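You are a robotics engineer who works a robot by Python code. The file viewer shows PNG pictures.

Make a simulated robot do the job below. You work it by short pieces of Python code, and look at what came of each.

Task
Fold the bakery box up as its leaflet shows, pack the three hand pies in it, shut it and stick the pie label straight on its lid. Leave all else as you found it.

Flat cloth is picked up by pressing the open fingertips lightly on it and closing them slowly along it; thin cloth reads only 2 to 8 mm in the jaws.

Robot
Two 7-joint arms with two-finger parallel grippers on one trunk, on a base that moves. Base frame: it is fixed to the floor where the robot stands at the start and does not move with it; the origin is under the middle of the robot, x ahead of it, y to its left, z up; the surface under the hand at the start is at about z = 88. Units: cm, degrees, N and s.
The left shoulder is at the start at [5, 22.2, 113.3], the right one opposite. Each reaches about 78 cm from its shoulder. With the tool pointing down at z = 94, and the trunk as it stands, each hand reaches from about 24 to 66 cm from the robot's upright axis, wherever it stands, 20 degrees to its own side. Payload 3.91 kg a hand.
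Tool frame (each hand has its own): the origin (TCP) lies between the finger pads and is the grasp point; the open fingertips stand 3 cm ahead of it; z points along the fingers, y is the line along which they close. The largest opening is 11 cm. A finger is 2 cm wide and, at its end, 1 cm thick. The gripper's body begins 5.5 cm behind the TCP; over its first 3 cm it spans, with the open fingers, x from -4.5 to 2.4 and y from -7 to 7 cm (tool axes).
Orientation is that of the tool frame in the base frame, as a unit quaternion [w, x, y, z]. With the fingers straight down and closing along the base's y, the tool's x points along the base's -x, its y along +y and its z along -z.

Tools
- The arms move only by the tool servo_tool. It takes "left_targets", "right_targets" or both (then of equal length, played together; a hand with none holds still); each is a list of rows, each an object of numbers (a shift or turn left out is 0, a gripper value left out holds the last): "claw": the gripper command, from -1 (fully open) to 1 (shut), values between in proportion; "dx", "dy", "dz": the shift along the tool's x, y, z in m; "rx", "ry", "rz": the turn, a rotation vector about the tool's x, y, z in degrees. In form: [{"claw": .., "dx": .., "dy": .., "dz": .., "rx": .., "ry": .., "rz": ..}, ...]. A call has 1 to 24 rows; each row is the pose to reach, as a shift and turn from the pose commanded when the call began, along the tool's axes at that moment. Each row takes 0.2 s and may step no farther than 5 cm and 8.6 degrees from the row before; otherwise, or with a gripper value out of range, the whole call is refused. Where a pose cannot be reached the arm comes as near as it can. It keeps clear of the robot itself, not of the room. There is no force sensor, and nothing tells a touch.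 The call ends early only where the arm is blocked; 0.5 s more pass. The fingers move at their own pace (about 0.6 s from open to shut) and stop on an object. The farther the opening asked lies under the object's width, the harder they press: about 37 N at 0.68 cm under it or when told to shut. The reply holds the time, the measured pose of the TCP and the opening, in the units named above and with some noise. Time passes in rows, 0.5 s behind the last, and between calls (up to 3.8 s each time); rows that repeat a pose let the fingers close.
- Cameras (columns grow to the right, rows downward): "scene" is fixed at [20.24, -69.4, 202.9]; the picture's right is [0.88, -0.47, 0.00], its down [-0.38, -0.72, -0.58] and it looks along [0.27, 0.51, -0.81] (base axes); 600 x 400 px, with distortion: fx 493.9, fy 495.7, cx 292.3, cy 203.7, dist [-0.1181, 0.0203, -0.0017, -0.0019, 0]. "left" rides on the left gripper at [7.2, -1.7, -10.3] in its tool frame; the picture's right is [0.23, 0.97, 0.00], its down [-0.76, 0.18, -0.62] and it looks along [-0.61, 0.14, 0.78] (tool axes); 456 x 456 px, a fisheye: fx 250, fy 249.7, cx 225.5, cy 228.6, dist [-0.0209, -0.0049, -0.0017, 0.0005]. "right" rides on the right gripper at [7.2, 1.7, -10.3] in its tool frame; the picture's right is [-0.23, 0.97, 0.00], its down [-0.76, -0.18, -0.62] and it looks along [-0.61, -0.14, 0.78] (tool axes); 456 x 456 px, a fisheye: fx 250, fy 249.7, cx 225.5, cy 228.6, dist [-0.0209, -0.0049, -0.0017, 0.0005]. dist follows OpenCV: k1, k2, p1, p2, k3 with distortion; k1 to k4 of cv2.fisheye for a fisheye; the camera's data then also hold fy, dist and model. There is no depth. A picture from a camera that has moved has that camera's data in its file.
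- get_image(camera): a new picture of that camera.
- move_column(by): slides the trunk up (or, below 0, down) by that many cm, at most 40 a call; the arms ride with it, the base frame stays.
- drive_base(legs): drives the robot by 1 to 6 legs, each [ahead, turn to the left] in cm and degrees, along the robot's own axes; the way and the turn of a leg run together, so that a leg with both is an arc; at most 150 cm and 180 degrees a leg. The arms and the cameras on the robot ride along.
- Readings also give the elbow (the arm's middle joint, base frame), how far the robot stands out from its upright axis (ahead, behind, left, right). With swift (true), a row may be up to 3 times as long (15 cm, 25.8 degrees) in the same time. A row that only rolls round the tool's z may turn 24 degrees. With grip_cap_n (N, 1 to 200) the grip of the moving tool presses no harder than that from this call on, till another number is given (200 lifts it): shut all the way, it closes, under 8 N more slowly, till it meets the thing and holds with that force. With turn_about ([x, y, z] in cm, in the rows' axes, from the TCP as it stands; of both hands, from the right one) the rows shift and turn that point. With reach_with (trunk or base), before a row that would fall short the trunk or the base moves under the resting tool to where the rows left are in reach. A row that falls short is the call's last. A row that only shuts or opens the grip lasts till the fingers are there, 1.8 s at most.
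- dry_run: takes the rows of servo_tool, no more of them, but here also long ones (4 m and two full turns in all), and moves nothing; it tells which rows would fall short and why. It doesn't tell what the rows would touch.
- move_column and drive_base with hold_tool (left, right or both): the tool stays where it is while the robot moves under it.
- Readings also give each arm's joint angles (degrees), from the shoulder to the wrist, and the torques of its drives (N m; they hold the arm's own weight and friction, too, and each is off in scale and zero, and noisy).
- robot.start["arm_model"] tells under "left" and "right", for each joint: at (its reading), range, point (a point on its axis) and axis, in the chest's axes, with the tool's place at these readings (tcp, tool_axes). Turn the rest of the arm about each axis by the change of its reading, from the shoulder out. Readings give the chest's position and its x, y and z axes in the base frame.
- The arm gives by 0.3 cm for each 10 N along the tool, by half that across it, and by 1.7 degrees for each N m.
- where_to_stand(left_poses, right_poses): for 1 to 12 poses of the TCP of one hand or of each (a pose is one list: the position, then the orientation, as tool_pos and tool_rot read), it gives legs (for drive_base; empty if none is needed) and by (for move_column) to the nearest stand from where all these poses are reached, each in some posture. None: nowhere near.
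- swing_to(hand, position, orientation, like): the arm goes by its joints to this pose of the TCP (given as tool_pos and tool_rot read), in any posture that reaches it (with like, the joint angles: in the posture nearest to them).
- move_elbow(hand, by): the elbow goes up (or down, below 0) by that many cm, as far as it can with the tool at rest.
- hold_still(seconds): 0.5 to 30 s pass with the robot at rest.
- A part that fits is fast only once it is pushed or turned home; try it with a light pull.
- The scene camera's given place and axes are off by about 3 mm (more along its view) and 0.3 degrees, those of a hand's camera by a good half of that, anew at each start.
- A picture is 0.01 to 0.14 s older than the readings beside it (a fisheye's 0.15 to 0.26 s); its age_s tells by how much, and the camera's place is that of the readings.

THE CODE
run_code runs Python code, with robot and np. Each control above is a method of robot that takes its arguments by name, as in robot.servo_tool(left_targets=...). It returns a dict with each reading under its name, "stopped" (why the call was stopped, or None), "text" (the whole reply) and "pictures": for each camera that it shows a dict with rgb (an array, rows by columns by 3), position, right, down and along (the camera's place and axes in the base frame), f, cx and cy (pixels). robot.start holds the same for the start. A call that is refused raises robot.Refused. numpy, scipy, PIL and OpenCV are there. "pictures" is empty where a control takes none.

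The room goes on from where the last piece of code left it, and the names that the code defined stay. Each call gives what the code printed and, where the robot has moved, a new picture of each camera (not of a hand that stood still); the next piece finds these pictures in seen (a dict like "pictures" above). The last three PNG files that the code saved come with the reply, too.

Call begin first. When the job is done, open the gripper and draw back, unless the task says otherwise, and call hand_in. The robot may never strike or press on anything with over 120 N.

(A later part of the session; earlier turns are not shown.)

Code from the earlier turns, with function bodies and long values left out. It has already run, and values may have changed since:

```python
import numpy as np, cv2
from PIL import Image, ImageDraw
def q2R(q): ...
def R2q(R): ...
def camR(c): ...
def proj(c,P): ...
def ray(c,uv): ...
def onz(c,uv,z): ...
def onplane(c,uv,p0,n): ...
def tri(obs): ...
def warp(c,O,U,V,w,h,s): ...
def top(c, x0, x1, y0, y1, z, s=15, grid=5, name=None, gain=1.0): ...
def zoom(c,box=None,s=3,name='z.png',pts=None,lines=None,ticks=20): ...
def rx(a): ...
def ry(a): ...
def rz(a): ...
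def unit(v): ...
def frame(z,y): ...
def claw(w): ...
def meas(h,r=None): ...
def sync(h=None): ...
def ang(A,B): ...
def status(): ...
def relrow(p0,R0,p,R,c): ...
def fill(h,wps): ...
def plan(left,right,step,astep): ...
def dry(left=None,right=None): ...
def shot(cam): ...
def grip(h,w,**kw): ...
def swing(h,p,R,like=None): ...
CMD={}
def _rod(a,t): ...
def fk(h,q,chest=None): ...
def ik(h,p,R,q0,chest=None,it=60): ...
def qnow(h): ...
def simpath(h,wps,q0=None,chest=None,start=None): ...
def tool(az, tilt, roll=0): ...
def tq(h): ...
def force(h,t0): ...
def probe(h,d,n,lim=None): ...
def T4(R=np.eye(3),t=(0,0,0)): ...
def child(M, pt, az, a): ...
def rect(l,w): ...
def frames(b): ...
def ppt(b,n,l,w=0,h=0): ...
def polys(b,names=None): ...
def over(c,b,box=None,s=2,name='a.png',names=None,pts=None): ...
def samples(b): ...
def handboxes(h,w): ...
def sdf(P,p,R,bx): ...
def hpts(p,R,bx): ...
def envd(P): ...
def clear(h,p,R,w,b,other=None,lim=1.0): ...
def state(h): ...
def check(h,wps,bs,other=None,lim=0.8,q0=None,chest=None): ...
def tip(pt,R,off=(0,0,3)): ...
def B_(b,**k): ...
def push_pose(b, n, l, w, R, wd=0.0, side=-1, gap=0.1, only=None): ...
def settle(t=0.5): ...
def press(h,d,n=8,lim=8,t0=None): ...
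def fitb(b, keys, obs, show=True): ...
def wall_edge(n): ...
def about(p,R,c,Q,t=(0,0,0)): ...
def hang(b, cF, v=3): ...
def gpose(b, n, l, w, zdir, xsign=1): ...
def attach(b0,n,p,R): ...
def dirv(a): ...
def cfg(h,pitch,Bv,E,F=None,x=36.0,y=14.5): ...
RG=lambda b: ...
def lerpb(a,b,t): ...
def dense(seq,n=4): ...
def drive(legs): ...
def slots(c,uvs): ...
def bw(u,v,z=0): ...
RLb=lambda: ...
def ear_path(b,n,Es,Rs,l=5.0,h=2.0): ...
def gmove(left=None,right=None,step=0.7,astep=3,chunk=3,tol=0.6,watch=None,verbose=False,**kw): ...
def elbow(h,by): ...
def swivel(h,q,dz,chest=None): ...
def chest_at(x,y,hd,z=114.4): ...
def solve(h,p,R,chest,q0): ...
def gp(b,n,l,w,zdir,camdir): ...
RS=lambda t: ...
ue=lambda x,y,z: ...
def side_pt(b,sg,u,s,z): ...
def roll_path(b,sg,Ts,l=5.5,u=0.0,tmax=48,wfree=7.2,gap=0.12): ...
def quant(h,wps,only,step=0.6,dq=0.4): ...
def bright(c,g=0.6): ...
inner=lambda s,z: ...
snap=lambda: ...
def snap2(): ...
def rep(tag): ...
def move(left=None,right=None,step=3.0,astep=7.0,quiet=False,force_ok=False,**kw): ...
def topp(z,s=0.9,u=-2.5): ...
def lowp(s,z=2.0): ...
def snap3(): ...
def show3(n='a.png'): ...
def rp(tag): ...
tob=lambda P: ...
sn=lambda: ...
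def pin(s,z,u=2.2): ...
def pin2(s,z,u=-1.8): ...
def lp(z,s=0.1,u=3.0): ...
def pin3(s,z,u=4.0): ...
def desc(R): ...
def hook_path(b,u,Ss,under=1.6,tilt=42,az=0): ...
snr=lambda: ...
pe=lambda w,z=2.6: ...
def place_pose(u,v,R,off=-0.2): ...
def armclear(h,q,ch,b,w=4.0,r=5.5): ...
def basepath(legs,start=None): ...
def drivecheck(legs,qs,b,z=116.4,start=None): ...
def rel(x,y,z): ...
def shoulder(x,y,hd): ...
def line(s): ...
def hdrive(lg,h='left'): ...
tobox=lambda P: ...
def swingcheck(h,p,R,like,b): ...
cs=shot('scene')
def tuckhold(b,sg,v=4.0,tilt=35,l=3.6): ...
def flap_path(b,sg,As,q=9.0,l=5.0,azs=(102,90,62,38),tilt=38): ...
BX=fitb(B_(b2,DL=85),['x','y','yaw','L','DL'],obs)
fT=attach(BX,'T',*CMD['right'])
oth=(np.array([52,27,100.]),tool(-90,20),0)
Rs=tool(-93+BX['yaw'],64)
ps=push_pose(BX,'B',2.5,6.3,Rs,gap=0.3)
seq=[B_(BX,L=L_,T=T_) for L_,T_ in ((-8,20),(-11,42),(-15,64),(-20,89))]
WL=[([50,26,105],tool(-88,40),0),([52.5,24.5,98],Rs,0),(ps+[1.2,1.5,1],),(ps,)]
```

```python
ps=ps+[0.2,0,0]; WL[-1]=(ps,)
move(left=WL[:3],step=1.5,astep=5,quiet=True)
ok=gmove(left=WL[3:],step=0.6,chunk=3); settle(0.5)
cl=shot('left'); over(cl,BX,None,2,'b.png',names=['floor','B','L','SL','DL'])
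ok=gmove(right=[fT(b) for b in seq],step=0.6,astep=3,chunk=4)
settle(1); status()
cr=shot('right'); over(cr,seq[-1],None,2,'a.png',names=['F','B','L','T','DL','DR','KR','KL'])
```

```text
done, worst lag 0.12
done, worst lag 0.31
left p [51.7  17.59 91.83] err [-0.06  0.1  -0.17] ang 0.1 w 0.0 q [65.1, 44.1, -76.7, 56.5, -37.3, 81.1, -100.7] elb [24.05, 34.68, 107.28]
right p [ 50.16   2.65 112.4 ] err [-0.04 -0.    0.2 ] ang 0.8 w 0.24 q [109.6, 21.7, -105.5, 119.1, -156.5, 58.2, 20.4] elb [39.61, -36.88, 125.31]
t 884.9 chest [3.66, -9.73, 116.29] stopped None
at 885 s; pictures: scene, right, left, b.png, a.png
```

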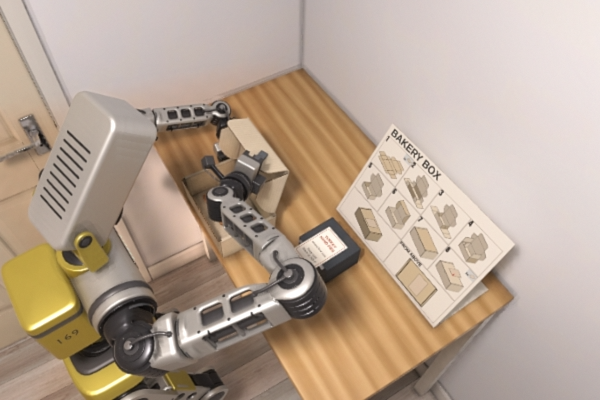

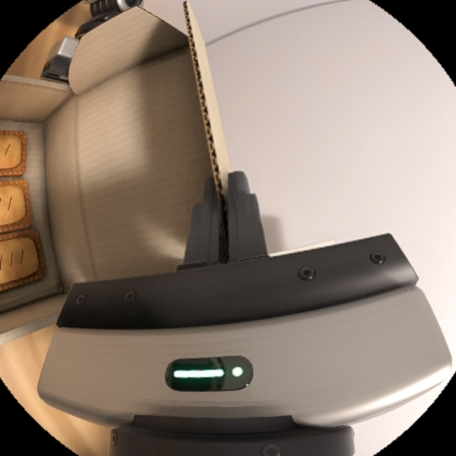

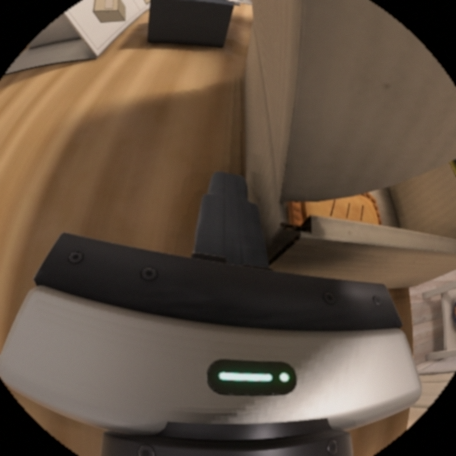

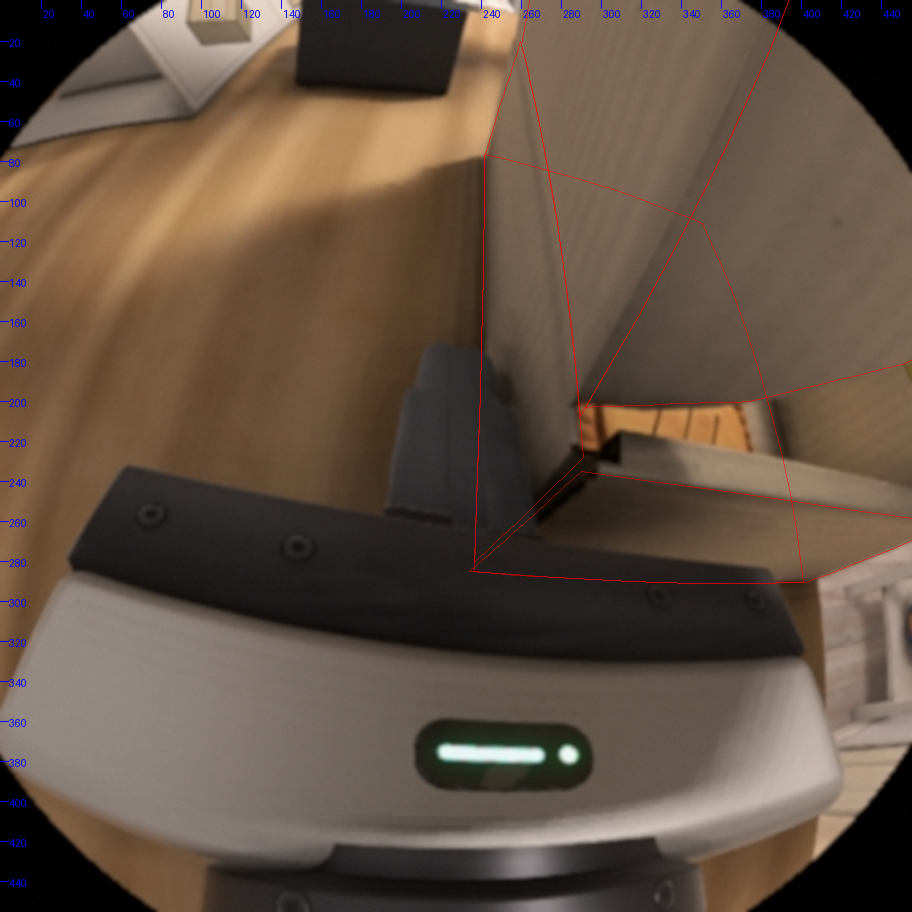

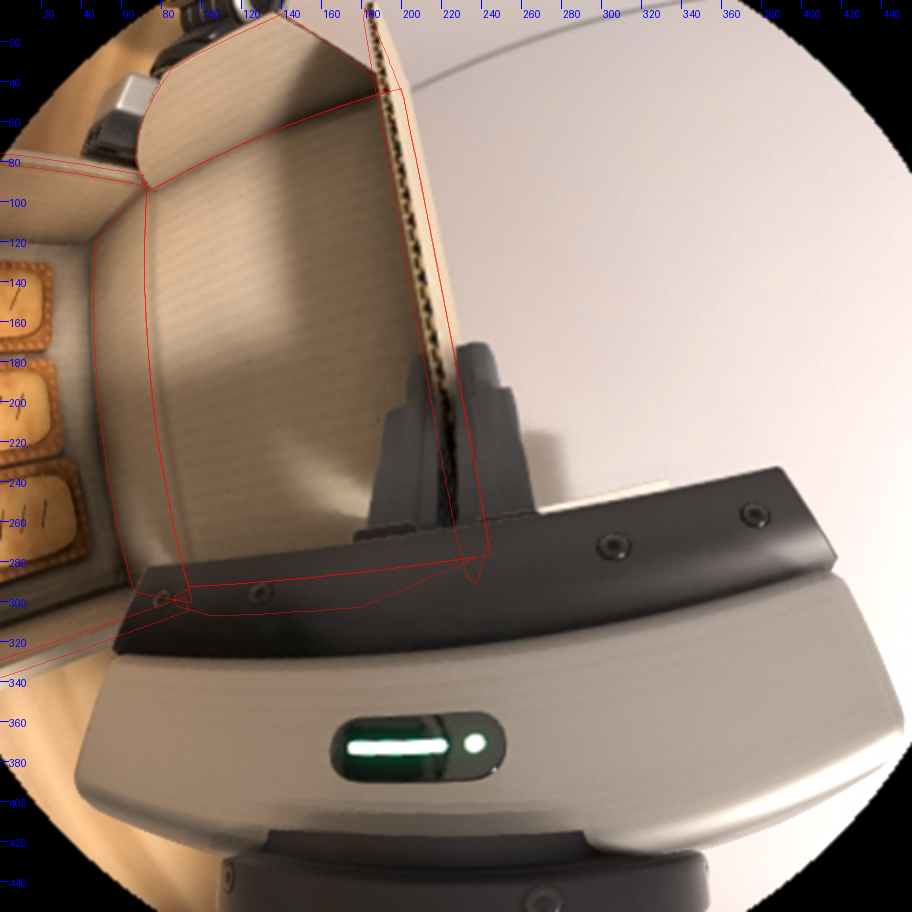

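```python
seq2=[B_(BX,L=L_,T=T_) for L_,T_ in ((-13,72),(-7,56))]
ok=gmove(right=[fT(b) for b in seq2],step=0.7,astep=3,chunk=5)
p,R=CMD['right']; Tdir=frames(seq2[-1])['T'][0][:3,0]
move(right=[(None,None,1.5),(None,None,3.5),(None,None,3.5),(p+Tdir*6+[0,-1,0],)],step=1.0,quiet=True)
WR=[([44,-10,120],tool(80,50),3.5),([44,-16,112],tool(90,75),8)]
check('right',WR,seq2[-1],lim=3)
move(right=WR,step=2,astep=5); settle(1.5)
cr=shot('right'); over(cr,seq2[-1],(150,0,370,260),3.6,'a.png',names=['F','B','L','T','DL','DR','KR','KL'])
```

```text
done, worst lag 0.24
0 [ 44. -10. 120.]  [113  52 -85 116 -62  55  -6] el [ 33 -51 124] {}
1 [ 44. -16. 112.]  [ 78  72 -75 120 -33  39 -62] el [ 26 -57 114] {}
left p [51.69 17.6  91.88] err [-0.07  0.11 -0.12] ang 0.2 w 0.0 q [65.3, 44.5, -76.6, 57.1, -37.3, 80.9, -100.3] elb [23.87, 34.75, 107.29]
right p [ 43.86 -15.95 112.19] err [-0.14  0.05  0.19] ang 0.4 w 7.96 q [77.4, 71.3, -73.7, 120.5, -33.3, 39.5, -61.0] elb [26.26, -56.81, 114.28]
t 894.6 chest [3.79, -9.82, 116.19] stopped None
at 896 s; pictures: scene, right, a.png
```

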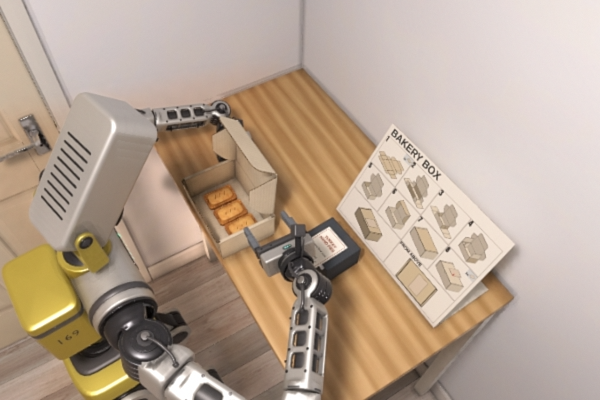

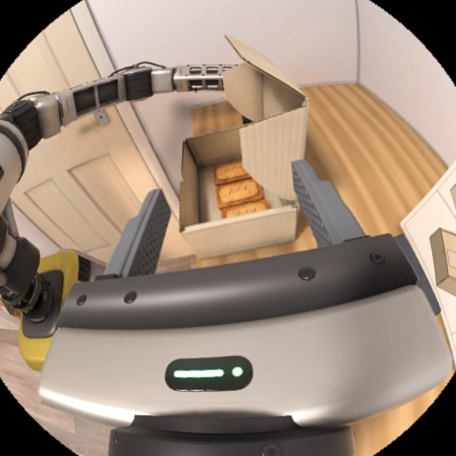

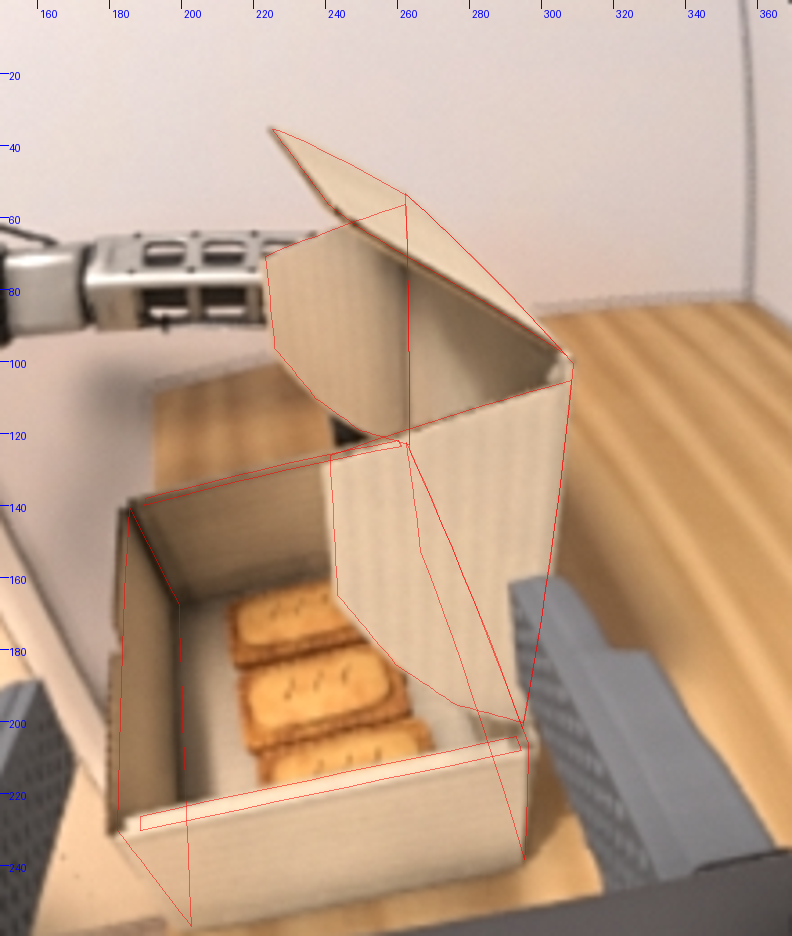

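```python
BX=B_(BX,L=-7,T=56)
PHI=15; Rc=rz(BX['yaw'])@ry(-PHI)@tool(90,25)
def close_pose(b,v=6.0,lA=6.2,gap=0.15):
    th=b['B']-90+b['L']+b['T']
    if th<90+PHI: off=(-1,-0.8,3); l=lA
    else: off=(-1,0.8,3); l=lA-1.6
    return tip(ppt(b,'T',l,v,-gap),Rc,off),l
def statics(L,T,l,L0=-7,T0=56,M=20.,Y=37.):
    Lr,th=np.radians(L),np.radians(L+T); c=np.array([-14.85*np.sin(Lr),14.85*np.cos(Lr)]); d=np.array([-np.sin(th),np.cos(th)]); r1=c+l*d; r2=l*d
    F=np.linalg.solve([[-r1[1],r1[0]],[-r2[1],r2[0]]],[M*min(1,(L-L0)/Y)-2.5*np.sin(Lr),M*min(1,(T-T0)/Y)])
    n=np.array([-np.cos(th),-np.sin(th)]); return F.round(1),'mu %.2f'%(F@d/(F@n+1e-9))
LT=[(-7,56),(-3,60),(3,64),(10,67),(17,69),(24,70),(30,71),(36,71),(42,74),(47,81),(51,90),(54,99),(57,106),(61,107),(65,106),(68,104)]
CP=[]
for L_,T_ in LT:
    b=B_(BX,L=L_,T=T_); p,l=close_pose(b); CP.append((b,p)); tp=ppt(b,'T',7.4,0); wt=ppt(b,'F',7.85,0)
    print(L_,T_,*statics(L_,T_,l),'tip-wall top',(tp-wt)[[0,2]].round(1))
W0=[([44,-8,120],tool(90,45),0),([45,6,124],Rc,0),(CP[0][1]+[1.0,0,2],)]
check('right',W0+[(p,Rc,0) for b,p in CP],[BX]*3+[b for b,p in CP],lim=1.5)
```

```text
-7 56 [-0.  0.] mu 24747641.37 tip-wall top [12.3 19.7]
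-3 60 [-0.  -0.4] mu -0.55 tip-wall top [10.6 18.9]
3 64 [-0.  -0.7] mu -0.39 tip-wall top [ 8.5 17.8]
10 67 [-0. -1.] mu -0.21 tip-wall top [ 6.2 16.4]
17 69 [-0.  -1.1] mu -0.05 tip-wall top [ 4.3 14.8]
24 70 [-0.1 -1.2] mu 0.12 tip-wall top [ 2.6 13.2]
30 71 [-0.1 -1.3] mu 0.24 tip-wall top [ 1.3 11.6]
36 71 [ 0.4 -1.7] mu 0.08 tip-wall top [ 0.2 10. ]
42 74 [ 0.9 -1.9] mu -0.00 tip-wall top [-0.6  8. ]
47 81 [ 1.9 -2.2] mu -0.05 tip-wall top [-0.7  5.7]
51 90 [ 3.1 -2.5] mu -0.01 tip-wall top [-0.3  3.8]
54 99 [ 3.6 -2.5] mu 0.13 tip-wall top [0.6 2.3]
57 106 [ 3.8 -2.3] mu 0.25 tip-wall top [1.3 1.2]
61 107 [ 4.  -2.1] mu 0.27 tip-wall top [1.4 0.1]
65 106 [ 4.1 -1.8] mu 0.25 tip-wall top [ 1.3 -0.9]
68 104 [ 4.2 -1.5] mu 0.21 tip-wall top [ 1.1 -1.6]
0 [ 44.  -8. 120.]  [111  44 -82 107 -56  63 -16] el [ 35 -47 125] {}
1 [ 45.   6. 124.]  [126   7 -89  79 -66  75 -12] el [ 36 -30 134] {}
2 [ 48.6  14.  120.2]  [120 -10 -91  56 -68  72 -20] el [ 36 -21 131] {}
3 [ 47.6  14.  118.2]  [119  -8 -93  62 -69  69 -16] el [ 36 -22 130] {'f+:T': 0.9, 'f-:T': 0.1}
4 [ 46.   13.9 117.7]  [120  -7 -93  67 -70  68 -12] el [ 36 -22 131] {'f+:T': 0.8, 'f-:T': 0.1}
5 [ 43.9  13.9 116.7]  [121  -6 -94  73 -71  66  -7] el [ 36 -23 131] {'f+:T': 0.7, 'f-:T': 0.1}
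6 [ 41.8  13.8 115.5]  [121  -5 -94  79 -72  64  -2] el [ 36 -23 131] {'f+:T': 0.5, 'f-:T': 0.2}
7 [ 39.8  13.7 114.2]  [122  -5 -95  84 -74  62   3] el [ 36 -23 132] {'f+:T': 0.4, 'f-:T': 0.2}
8 [ 38.1  13.6 112.7]  [122  -5 -96  88 -75  60   8] el [ 36 -23 132] {'f+:T': 0.3, 'f-:T': 0.2}
9 [ 36.8  13.6 111.2]  [123  -6 -97  91 -77  58  11] el [ 36 -23 132] {'f+:T': 0.3, 'f-:T': 0.2}
10 [ 35.6  13.5 109.8]  [123  -6 -99  94 -79  56  15] el [ 36 -23 132] {'f+:T': 0.2, 'f-:T': 0.2}
11 [ 34.6  13.5 108.1]  [ 123   -7 -100   97  -81   54   19] el [ 36 -22 132] {'f+:T': 0.2, 'f-:T': 0.3}
12 [ 34.2  13.5 106.4]  [ 122   -8 -102   98  -84   52   22] el [ 36 -22 131] {'f+:T': 0.1, 'f-:T': 0.5}
13 [ 34.2  13.5 104.9]  [ 121   -9 -104   99  -86   50   23] el [ 36 -21 131] {'f+:T': 0.1, 'f-:T': 0.7}
14 [ 34.5  13.5 103.7]  [ 120   -9 -105   99  -87   49   24] el [ 36 -21 130] {'f+:T': 0.1, 'f-:T': 0.8}
15 [ 34.8  13.5 102.7]  [ 119  -10 -106   98  -89   48   25] el [ 36 -21 130] {'f+:T': 0.1, 'f-:T': 0.8}
16 [ 34.6  13.5 101.7]  [ 118  -10 -108   99  -90   47   26] el [ 36 -21 129] {'f+:T': 0.1, 'f-:T': 0.9}
17 [ 34.4  13.5 100.7]  [ 118  -11 -109   99  -92   46   28] el [ 36 -20 129] {'f+:T': 0.1, 'f+:L': 1.3, 'f-:F': 1.4, 'f-:T': 0.9}
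18 [ 34.1  13.5 100. ]  [ 118  -12 -109  100  -93   45   29] el [ 36 -20 129] {'f+:F': 1.1, 'f+:T': 0.1, 'f+:L': 1.3, 'f-:F': 0.8, 'f-:T': 0.9}
at 896 s; pictures: none, as the robot has not moved
```

```python
move(right=W0,step=2,astep=5,quiet=True)
ok=gmove(right=[(p,Rc,0) for b,p in CP[:6]],step=0.6,chunk=4); settle(0.5)
def look(b):
    global cl,cr,cs
    cl=shot('left'); over(cl,b,(180,0,456,320),3,'b.png',names=['B','L','DL','KL'])
    cr=shot('right'); over(cr,b,None,2,'a.png',names=['F','B','L','T','DL','KR','KL'])
    cs=shot('scene'); zoom(cs,(160,90,320,270),5,'c.png')
look(CP[5][0])
```

```text
done, worst lag 0.24
at 908 s; pictures: scene, right, b.png, a.png, c.png
```

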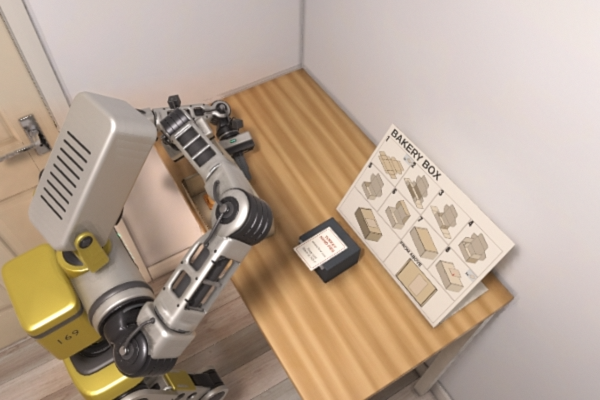

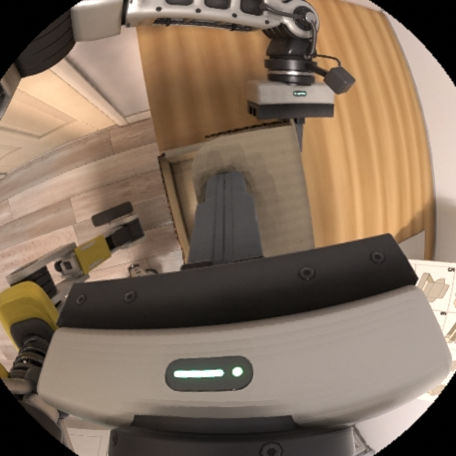

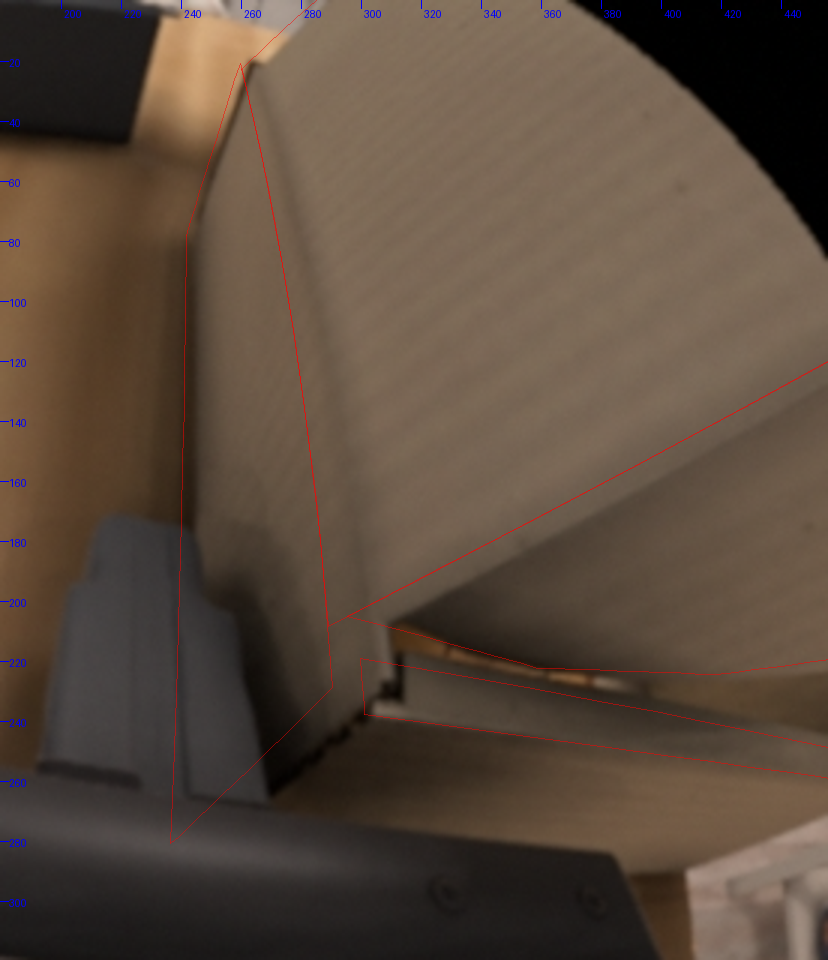

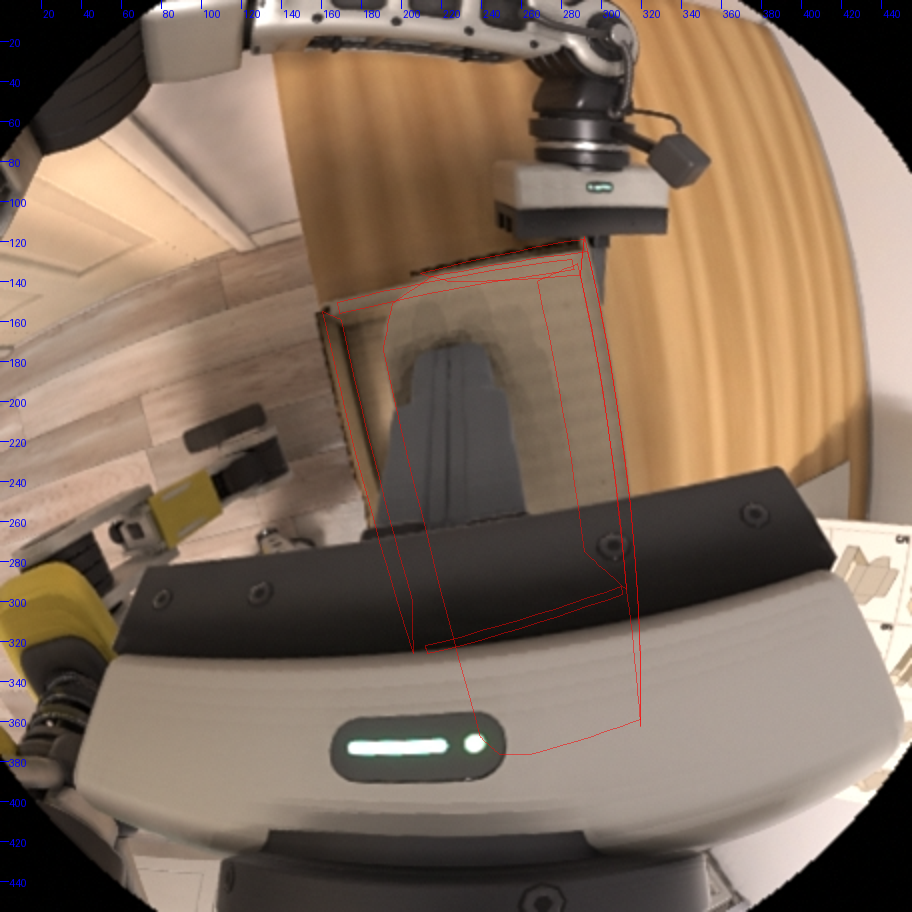

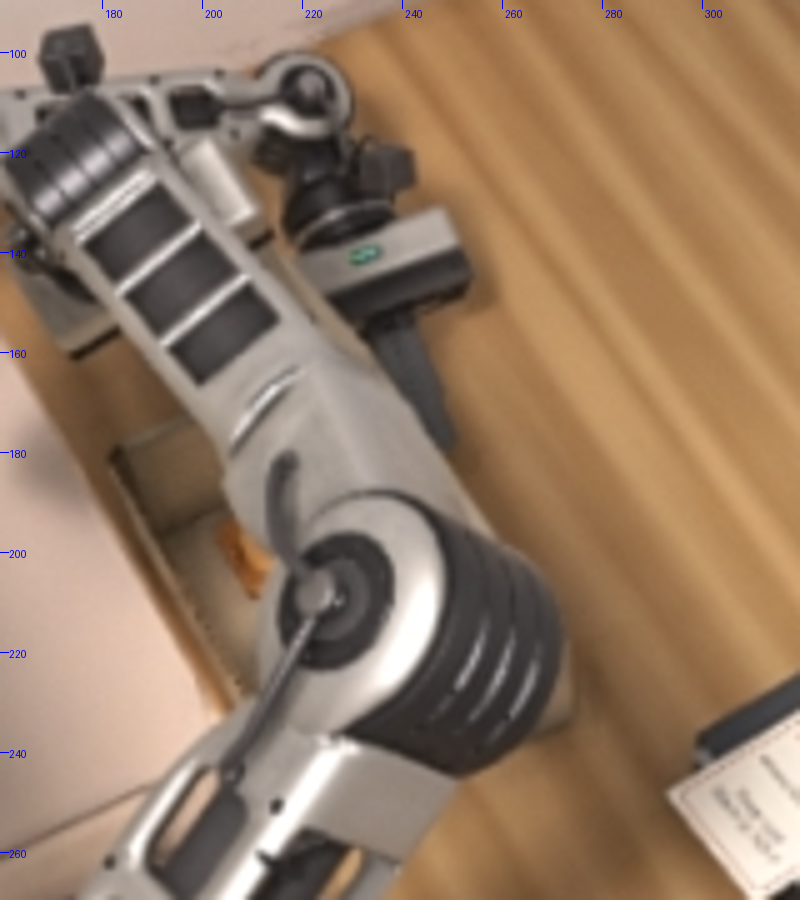

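```python
ims=[]; sl=lambda: ims.append(np.array(zoom(bright(shot('left'),0.7),(270,170,456,300),3.6,None,ticks=0)))
for i in (6,7,8):
    ok=gmove(right=[(CP[i][1],Rc,0)],step=0.5,chunk=4); sl()
    if not ok: break
cr=shot('right'); over(cr,CP[i][0],(120,80,340,280),4,'a.png',names=['F','B','L','T','DL','KR','KL'])
Image.fromarray(np.vstack(ims)).save('b.png')
```

```text
done, worst lag 0.13
done, worst lag 0.08
done, worst lag 0.05
at 912 s; pictures: scene, right, a.png, b.png
```

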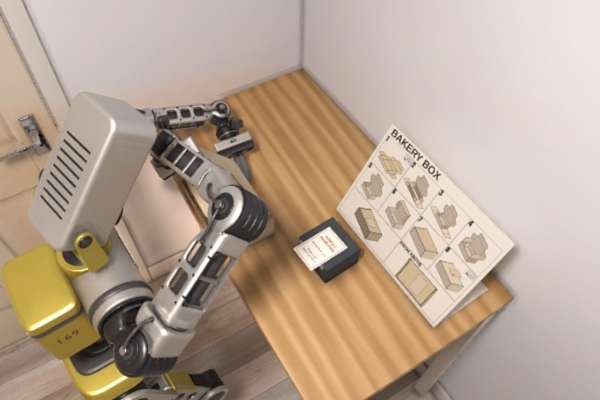

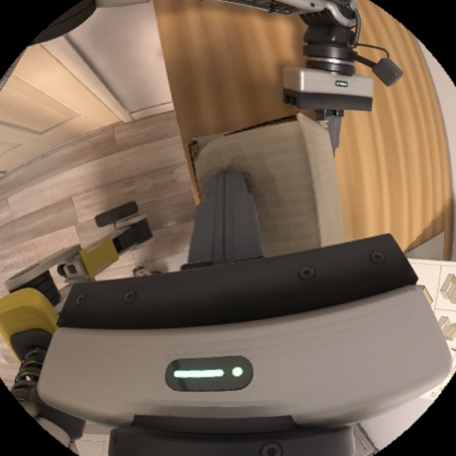

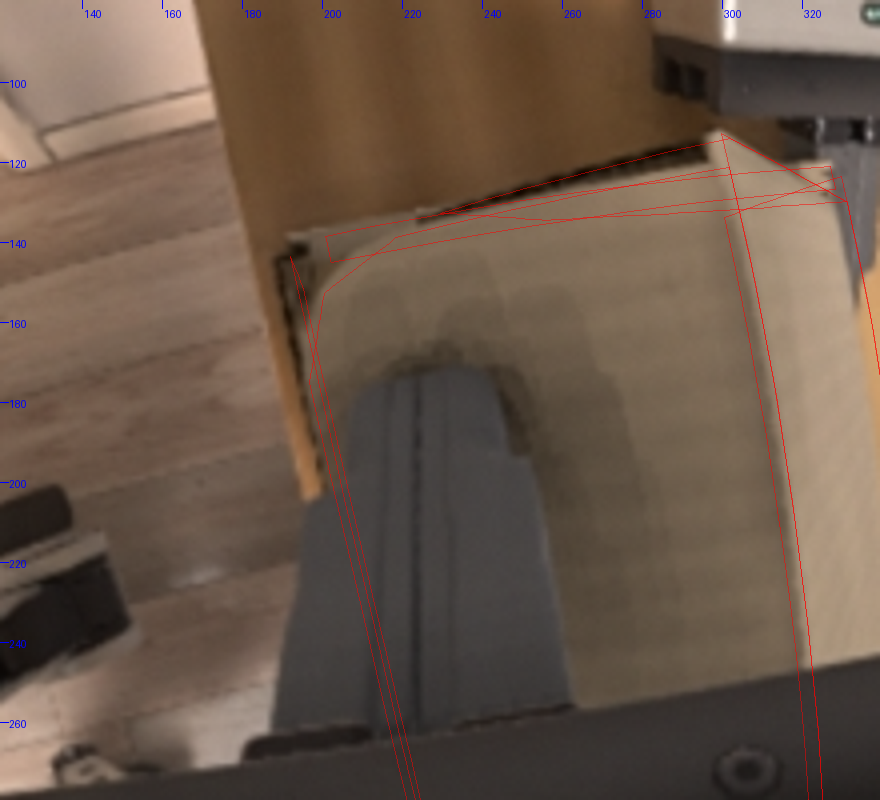

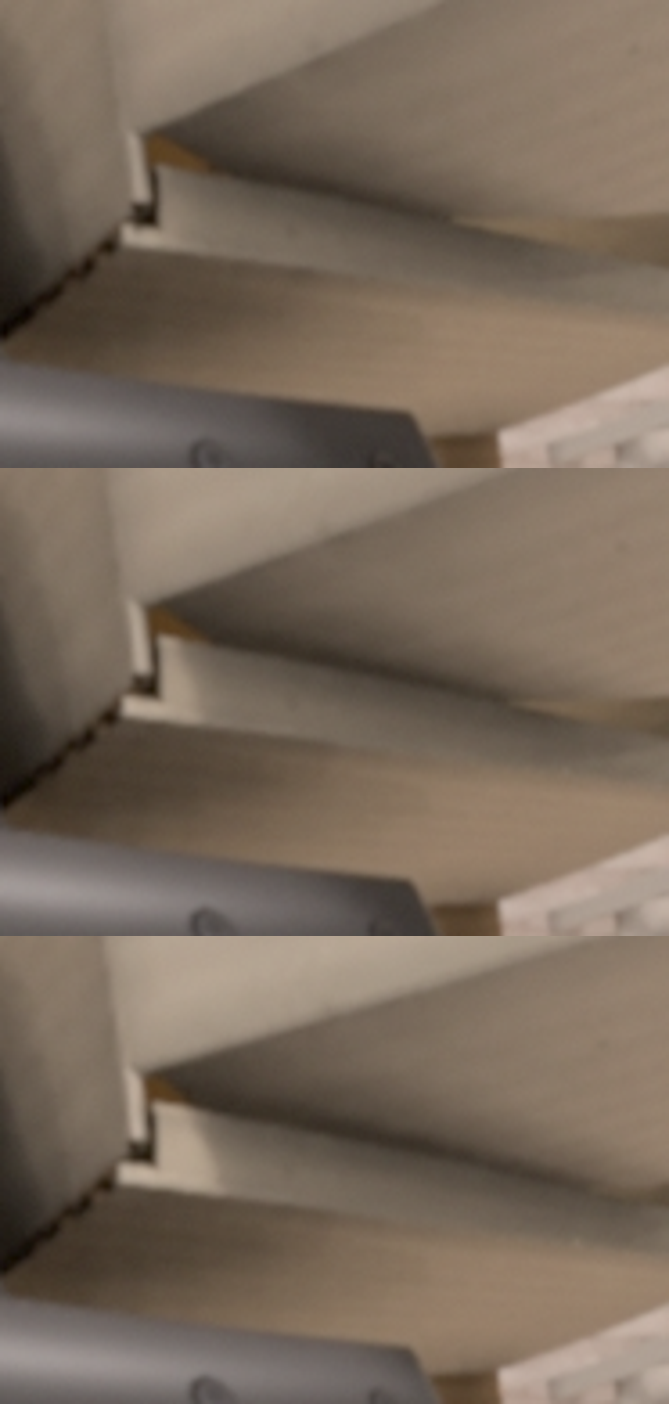

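```python
ok=gmove(right=[(CP[i][1],Rc,0) for i in (9,10,11,12)],step=0.5,chunk=3); settle(0.5)
cr=shot('right'); over(bright(cr,0.7),CP[12][0],(120,80,340,280),4,'a.png',names=['F','B','L','T','DL','KR','KL'])
cl=shot('left'); over(bright(cl,0.7),CP[12][0],(180,0,456,320),3,'b.png',names=['B','L','DL','KL'])
```

```text
done, worst lag 0.19
at 917 s; pictures: scene, right, a.png, b.png
```

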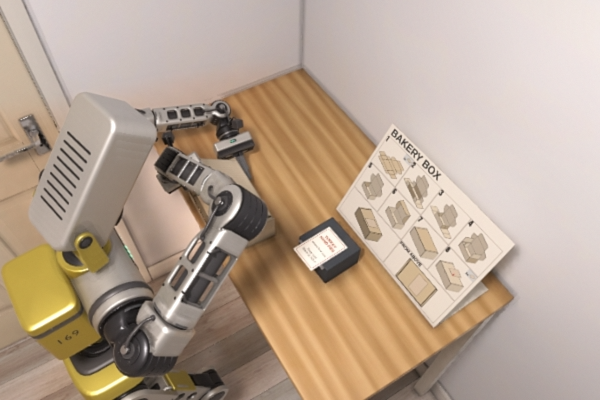

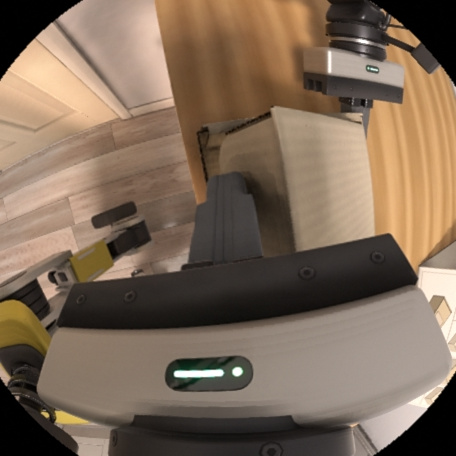

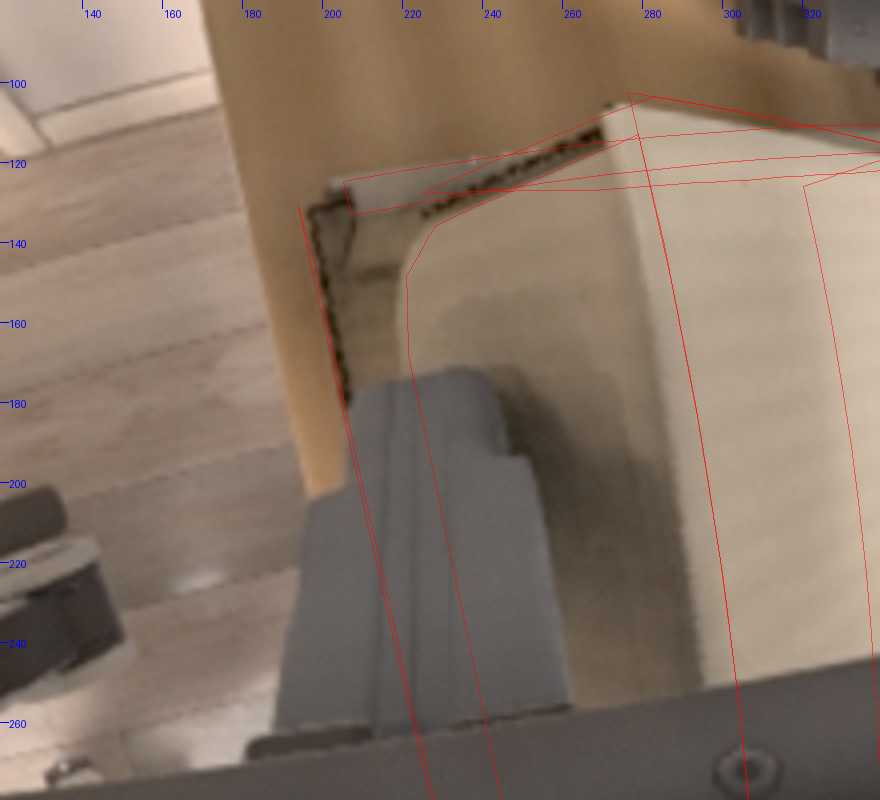

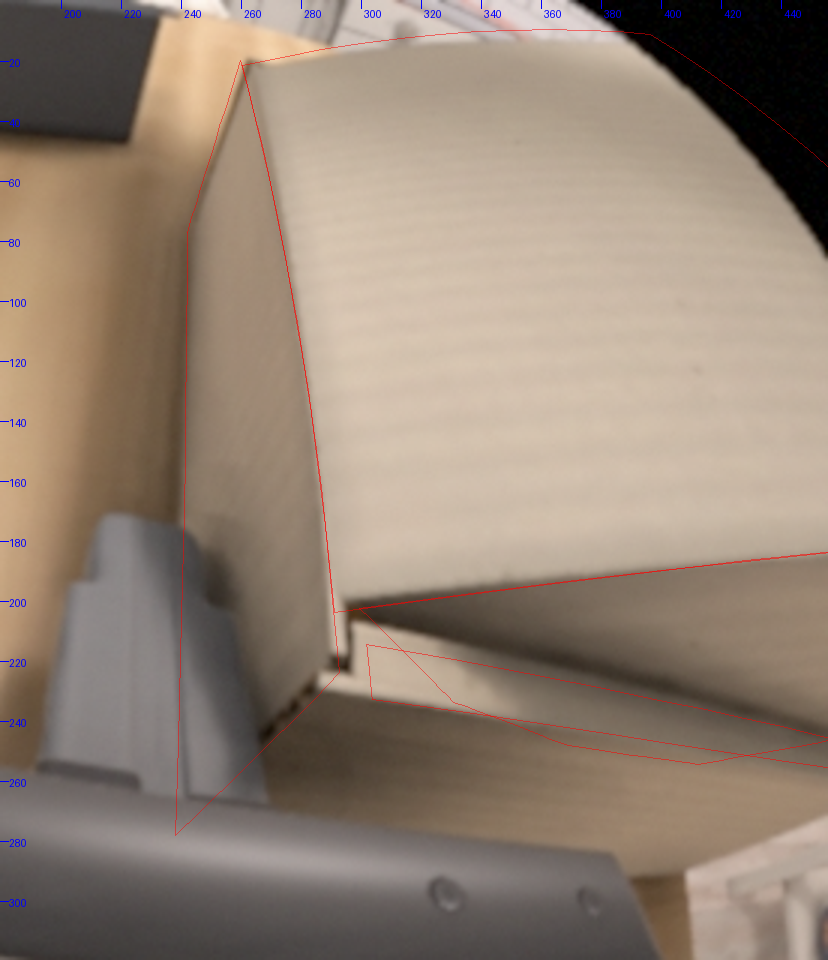

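```python
bE=B_(BX,L=69,T=103); pE,_=close_pose(bE); print(clear('right',pE,Rc,0,bE,None,1.5))
ok=gmove(right=[(CP[i][1],Rc,0) for i in (13,14,15)]+[(pE,Rc,0)],step=0.4,chunk=3,tol=0.4); settle(0.5)
cr=shot('right'); over(bright(cr,0.7),bE,(120,80,340,280),4,'a.png',names=['F','B','L','T','DL','KR','KL'])
status()
```

```text
{'f+:F': 0.9, 'f+:T': 0.1, 'f+:L': 1.3, 'f-:F': 0.6, 'f-:T': 0.9}
done, worst lag 0.15
left p [51.68 17.67 91.89] err [-0.08  0.18 -0.11] ang 0.2 w 0.0 q [65.3, 44.4, -76.6, 57.0, -37.3, 81.0, -100.4] elb [23.74, 34.77, 107.38]
right p [33.9  13.41 99.78] err [-0.14 -0.08 -0.  ] ang 0.3 w 0.0 q [118.4, -12.0, -110.3, 100.0, -92.9, 44.1, 30.4] elb [35.97, -19.88, 129.18]
t 920.3 chest [3.62, -9.83, 116.13] stopped None
at 920 s; pictures: scene, right, a.png
```

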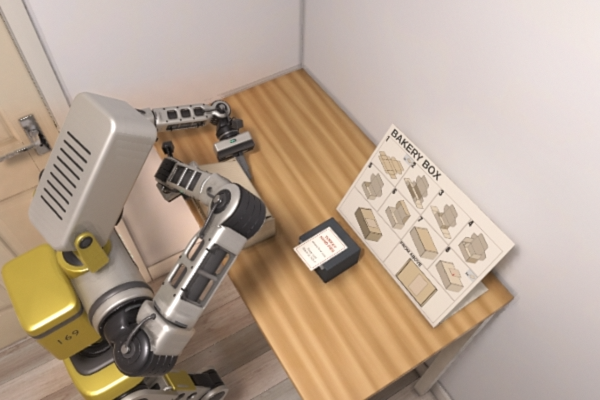

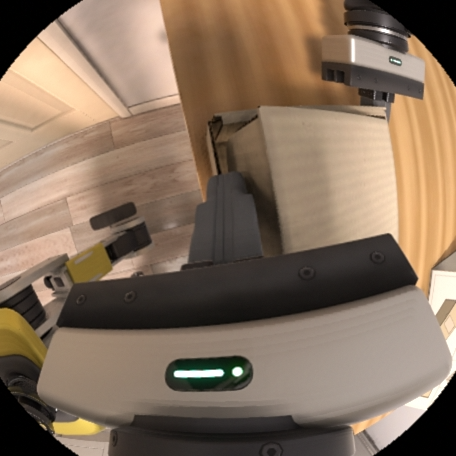

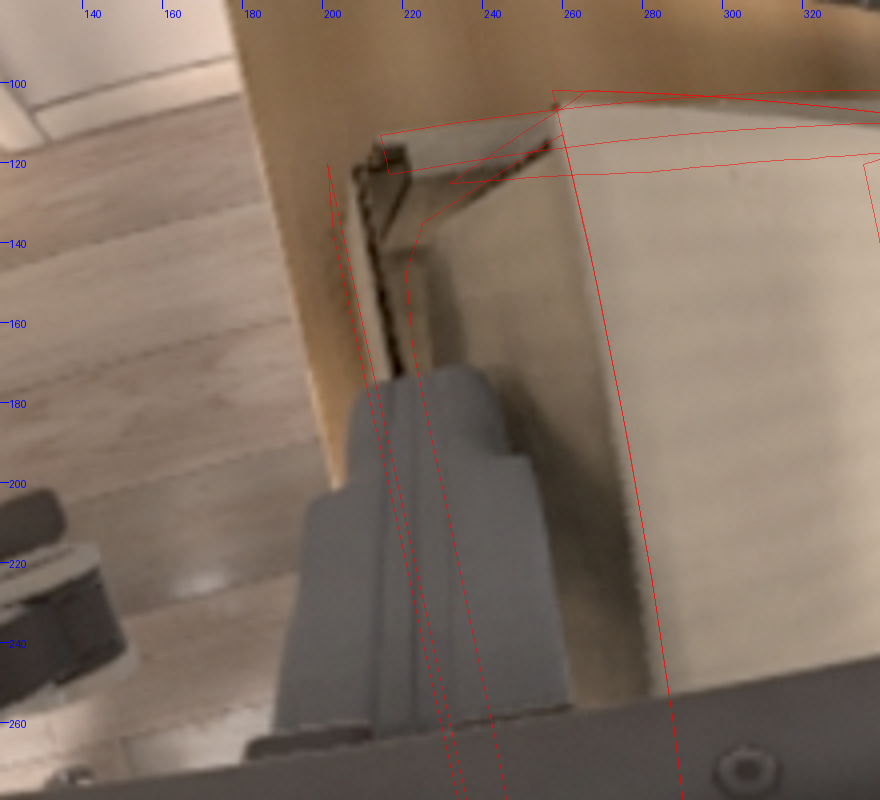

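```python
ims=[]; sr=lambda: ims.append(np.array(zoom(bright(shot('right'),0.7),(170,80,330,260),3,None,ticks=0)))
p=CMD['right'][0]
for d in ([-0.5,0,0.05],[-1.0,0,0.15],[-1.6,0,0.6],[-2.6,0,2]):
    move(right=[(p+d,)],step=0.3,quiet=True); settle(0.5); sr()
Image.fromarray(np.vstack([np.hstack(ims[:2]),np.hstack(ims[2:])])).save('a.png')
cl=shot('left'); over(bright(cl,0.7),bE,(180,0,456,320),3,'b.png',names=['B','L','DL','KL'])
```

```text
at 926 s; pictures: scene, right, a.png, b.png
```

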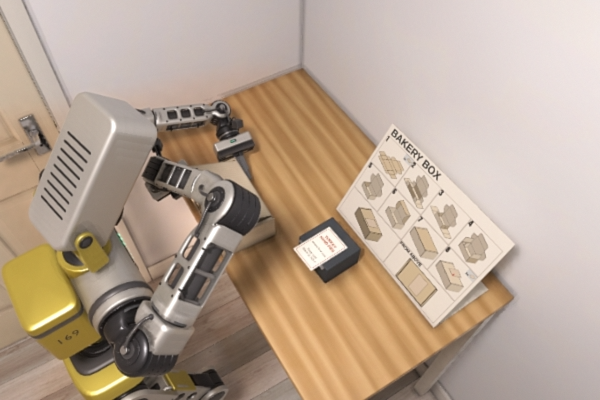

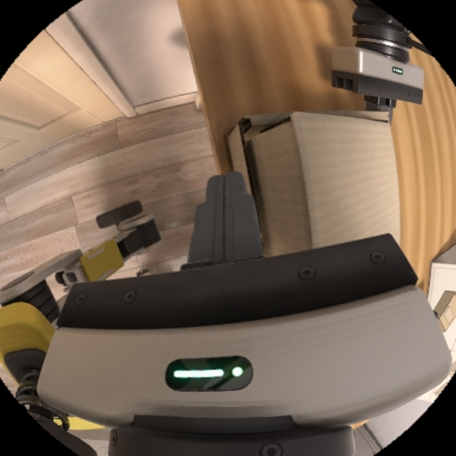

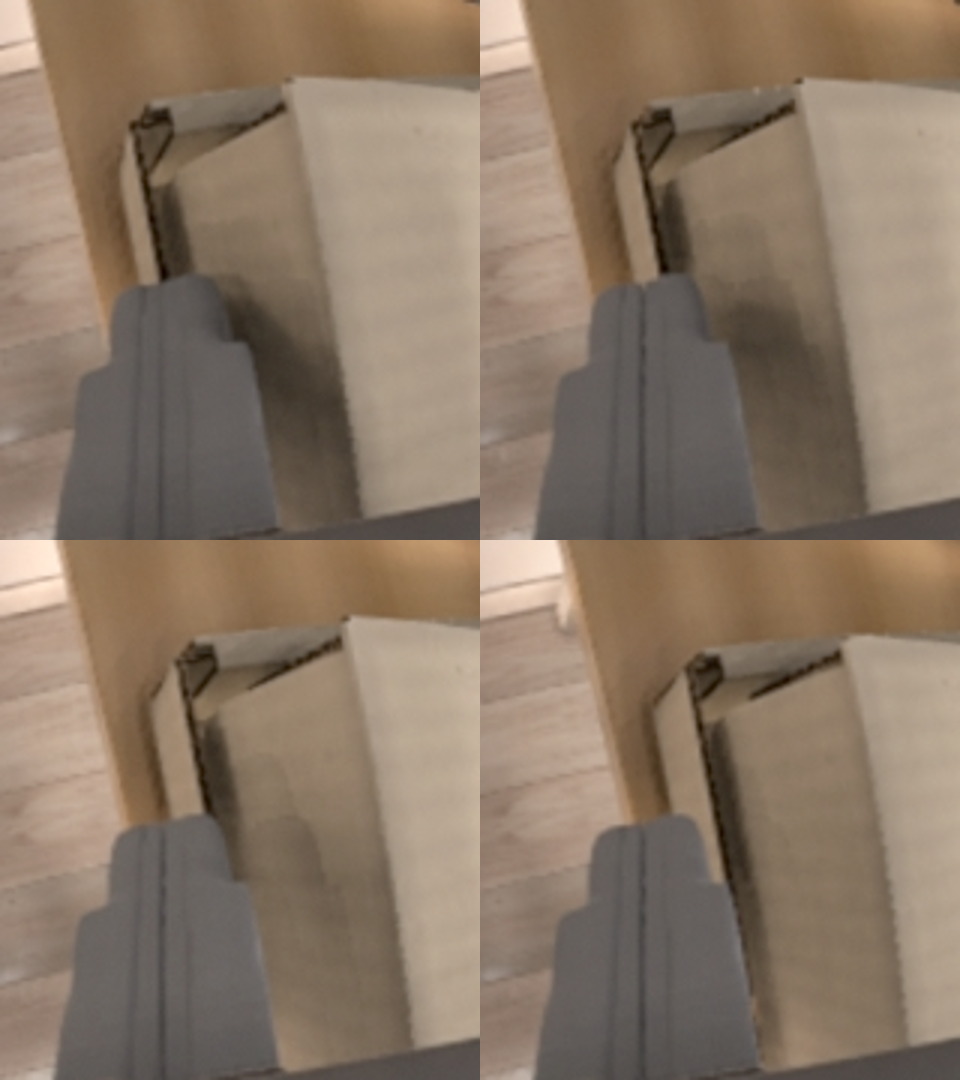

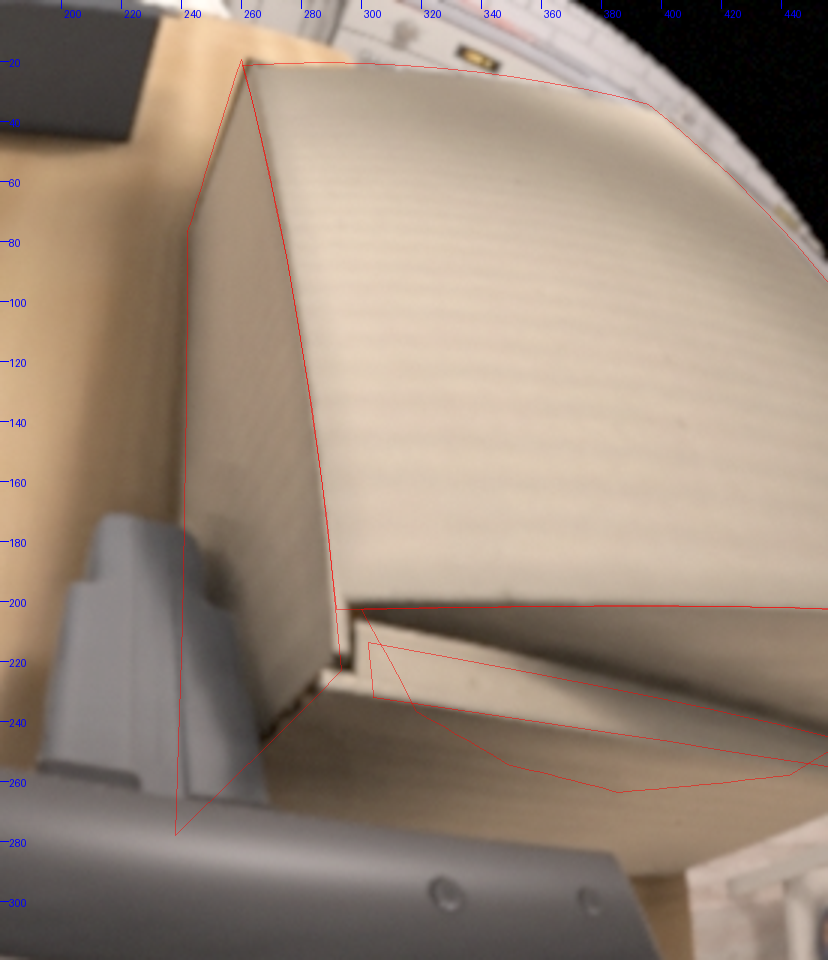

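```python
Rd=rz(BX['yaw'])@tool(90,20)
def lid_pose(b,L_,q=12.0,v=2.0,gap=0.15): return tip(ppt(B_(b,L=L_),'L',q,v,-gap),Rd,(-1,0.8,3))
p=CMD['right'][0]
W0=[(p+[0,0,5],),(lid_pose(BX,69)+[0,0,2.2],Rd,0)]
WD=[(lid_pose(BX,L_),Rd,0) for L_ in (68,73,78,82)]
check('right',W0+WD,[bE,bE]+[B_(BX,L=L_,T=95) for L_ in (68,73,78,82)],lim=1.5)
move(right=W0,step=1.5,quiet=True); settle(0.5); tr0=tq('right')
ok=gmove(right=WD,step=0.4,chunk=3,tol=0.4); print(force('right',tr0).round(1))
cl=shot('left'); over(bright(cl,0.7),B_(BX,L=82,T=95),(180,0,456,320),3,'b.png',names=['B','L','DL','KL'])
```

```text
0 [ 31.4  13.5 106.8]  [ 125  -10 -101  101  -84   52   26] el [ 34 -21 132] {}
1 [ 38.5   9.9 105.9]  [ 113   -1 -100   89  -67   61    1] el [ 38 -25 128] {}
2 [ 38.6   9.9 103.9]  [ 112   -1 -102   89  -68   59    2] el [ 39 -25 127] {'f+:L': 0.1, 'f-:L': -0.3, 'f-:T': 0.9}
3 [ 38.2   9.9 103. ]  [ 111   -1 -103   90  -70   57    3] el [ 39 -25 126] {'f+:L': 0.1, 'f-:L': -0.2, 'f-:T': 1.0}
4 [ 37.9   9.9 101.9]  [ 110   -2 -104   91  -71   56    4] el [ 39 -25 126] {'f+:L': 0.2, 'f-:L': -0.0, 'f-:T': 1.0}
5 [ 37.8   9.9 101.1]  [ 110   -2 -105   92  -71   55    4] el [ 39 -25 126] {'f+:L': 0.2, 'f-:L': 0.1, 'f-:T': 1.0}
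done, worst lag 0.29
[ 0.7 -2.7  2.2]
at 934 s; pictures: scene, right, b.png
```

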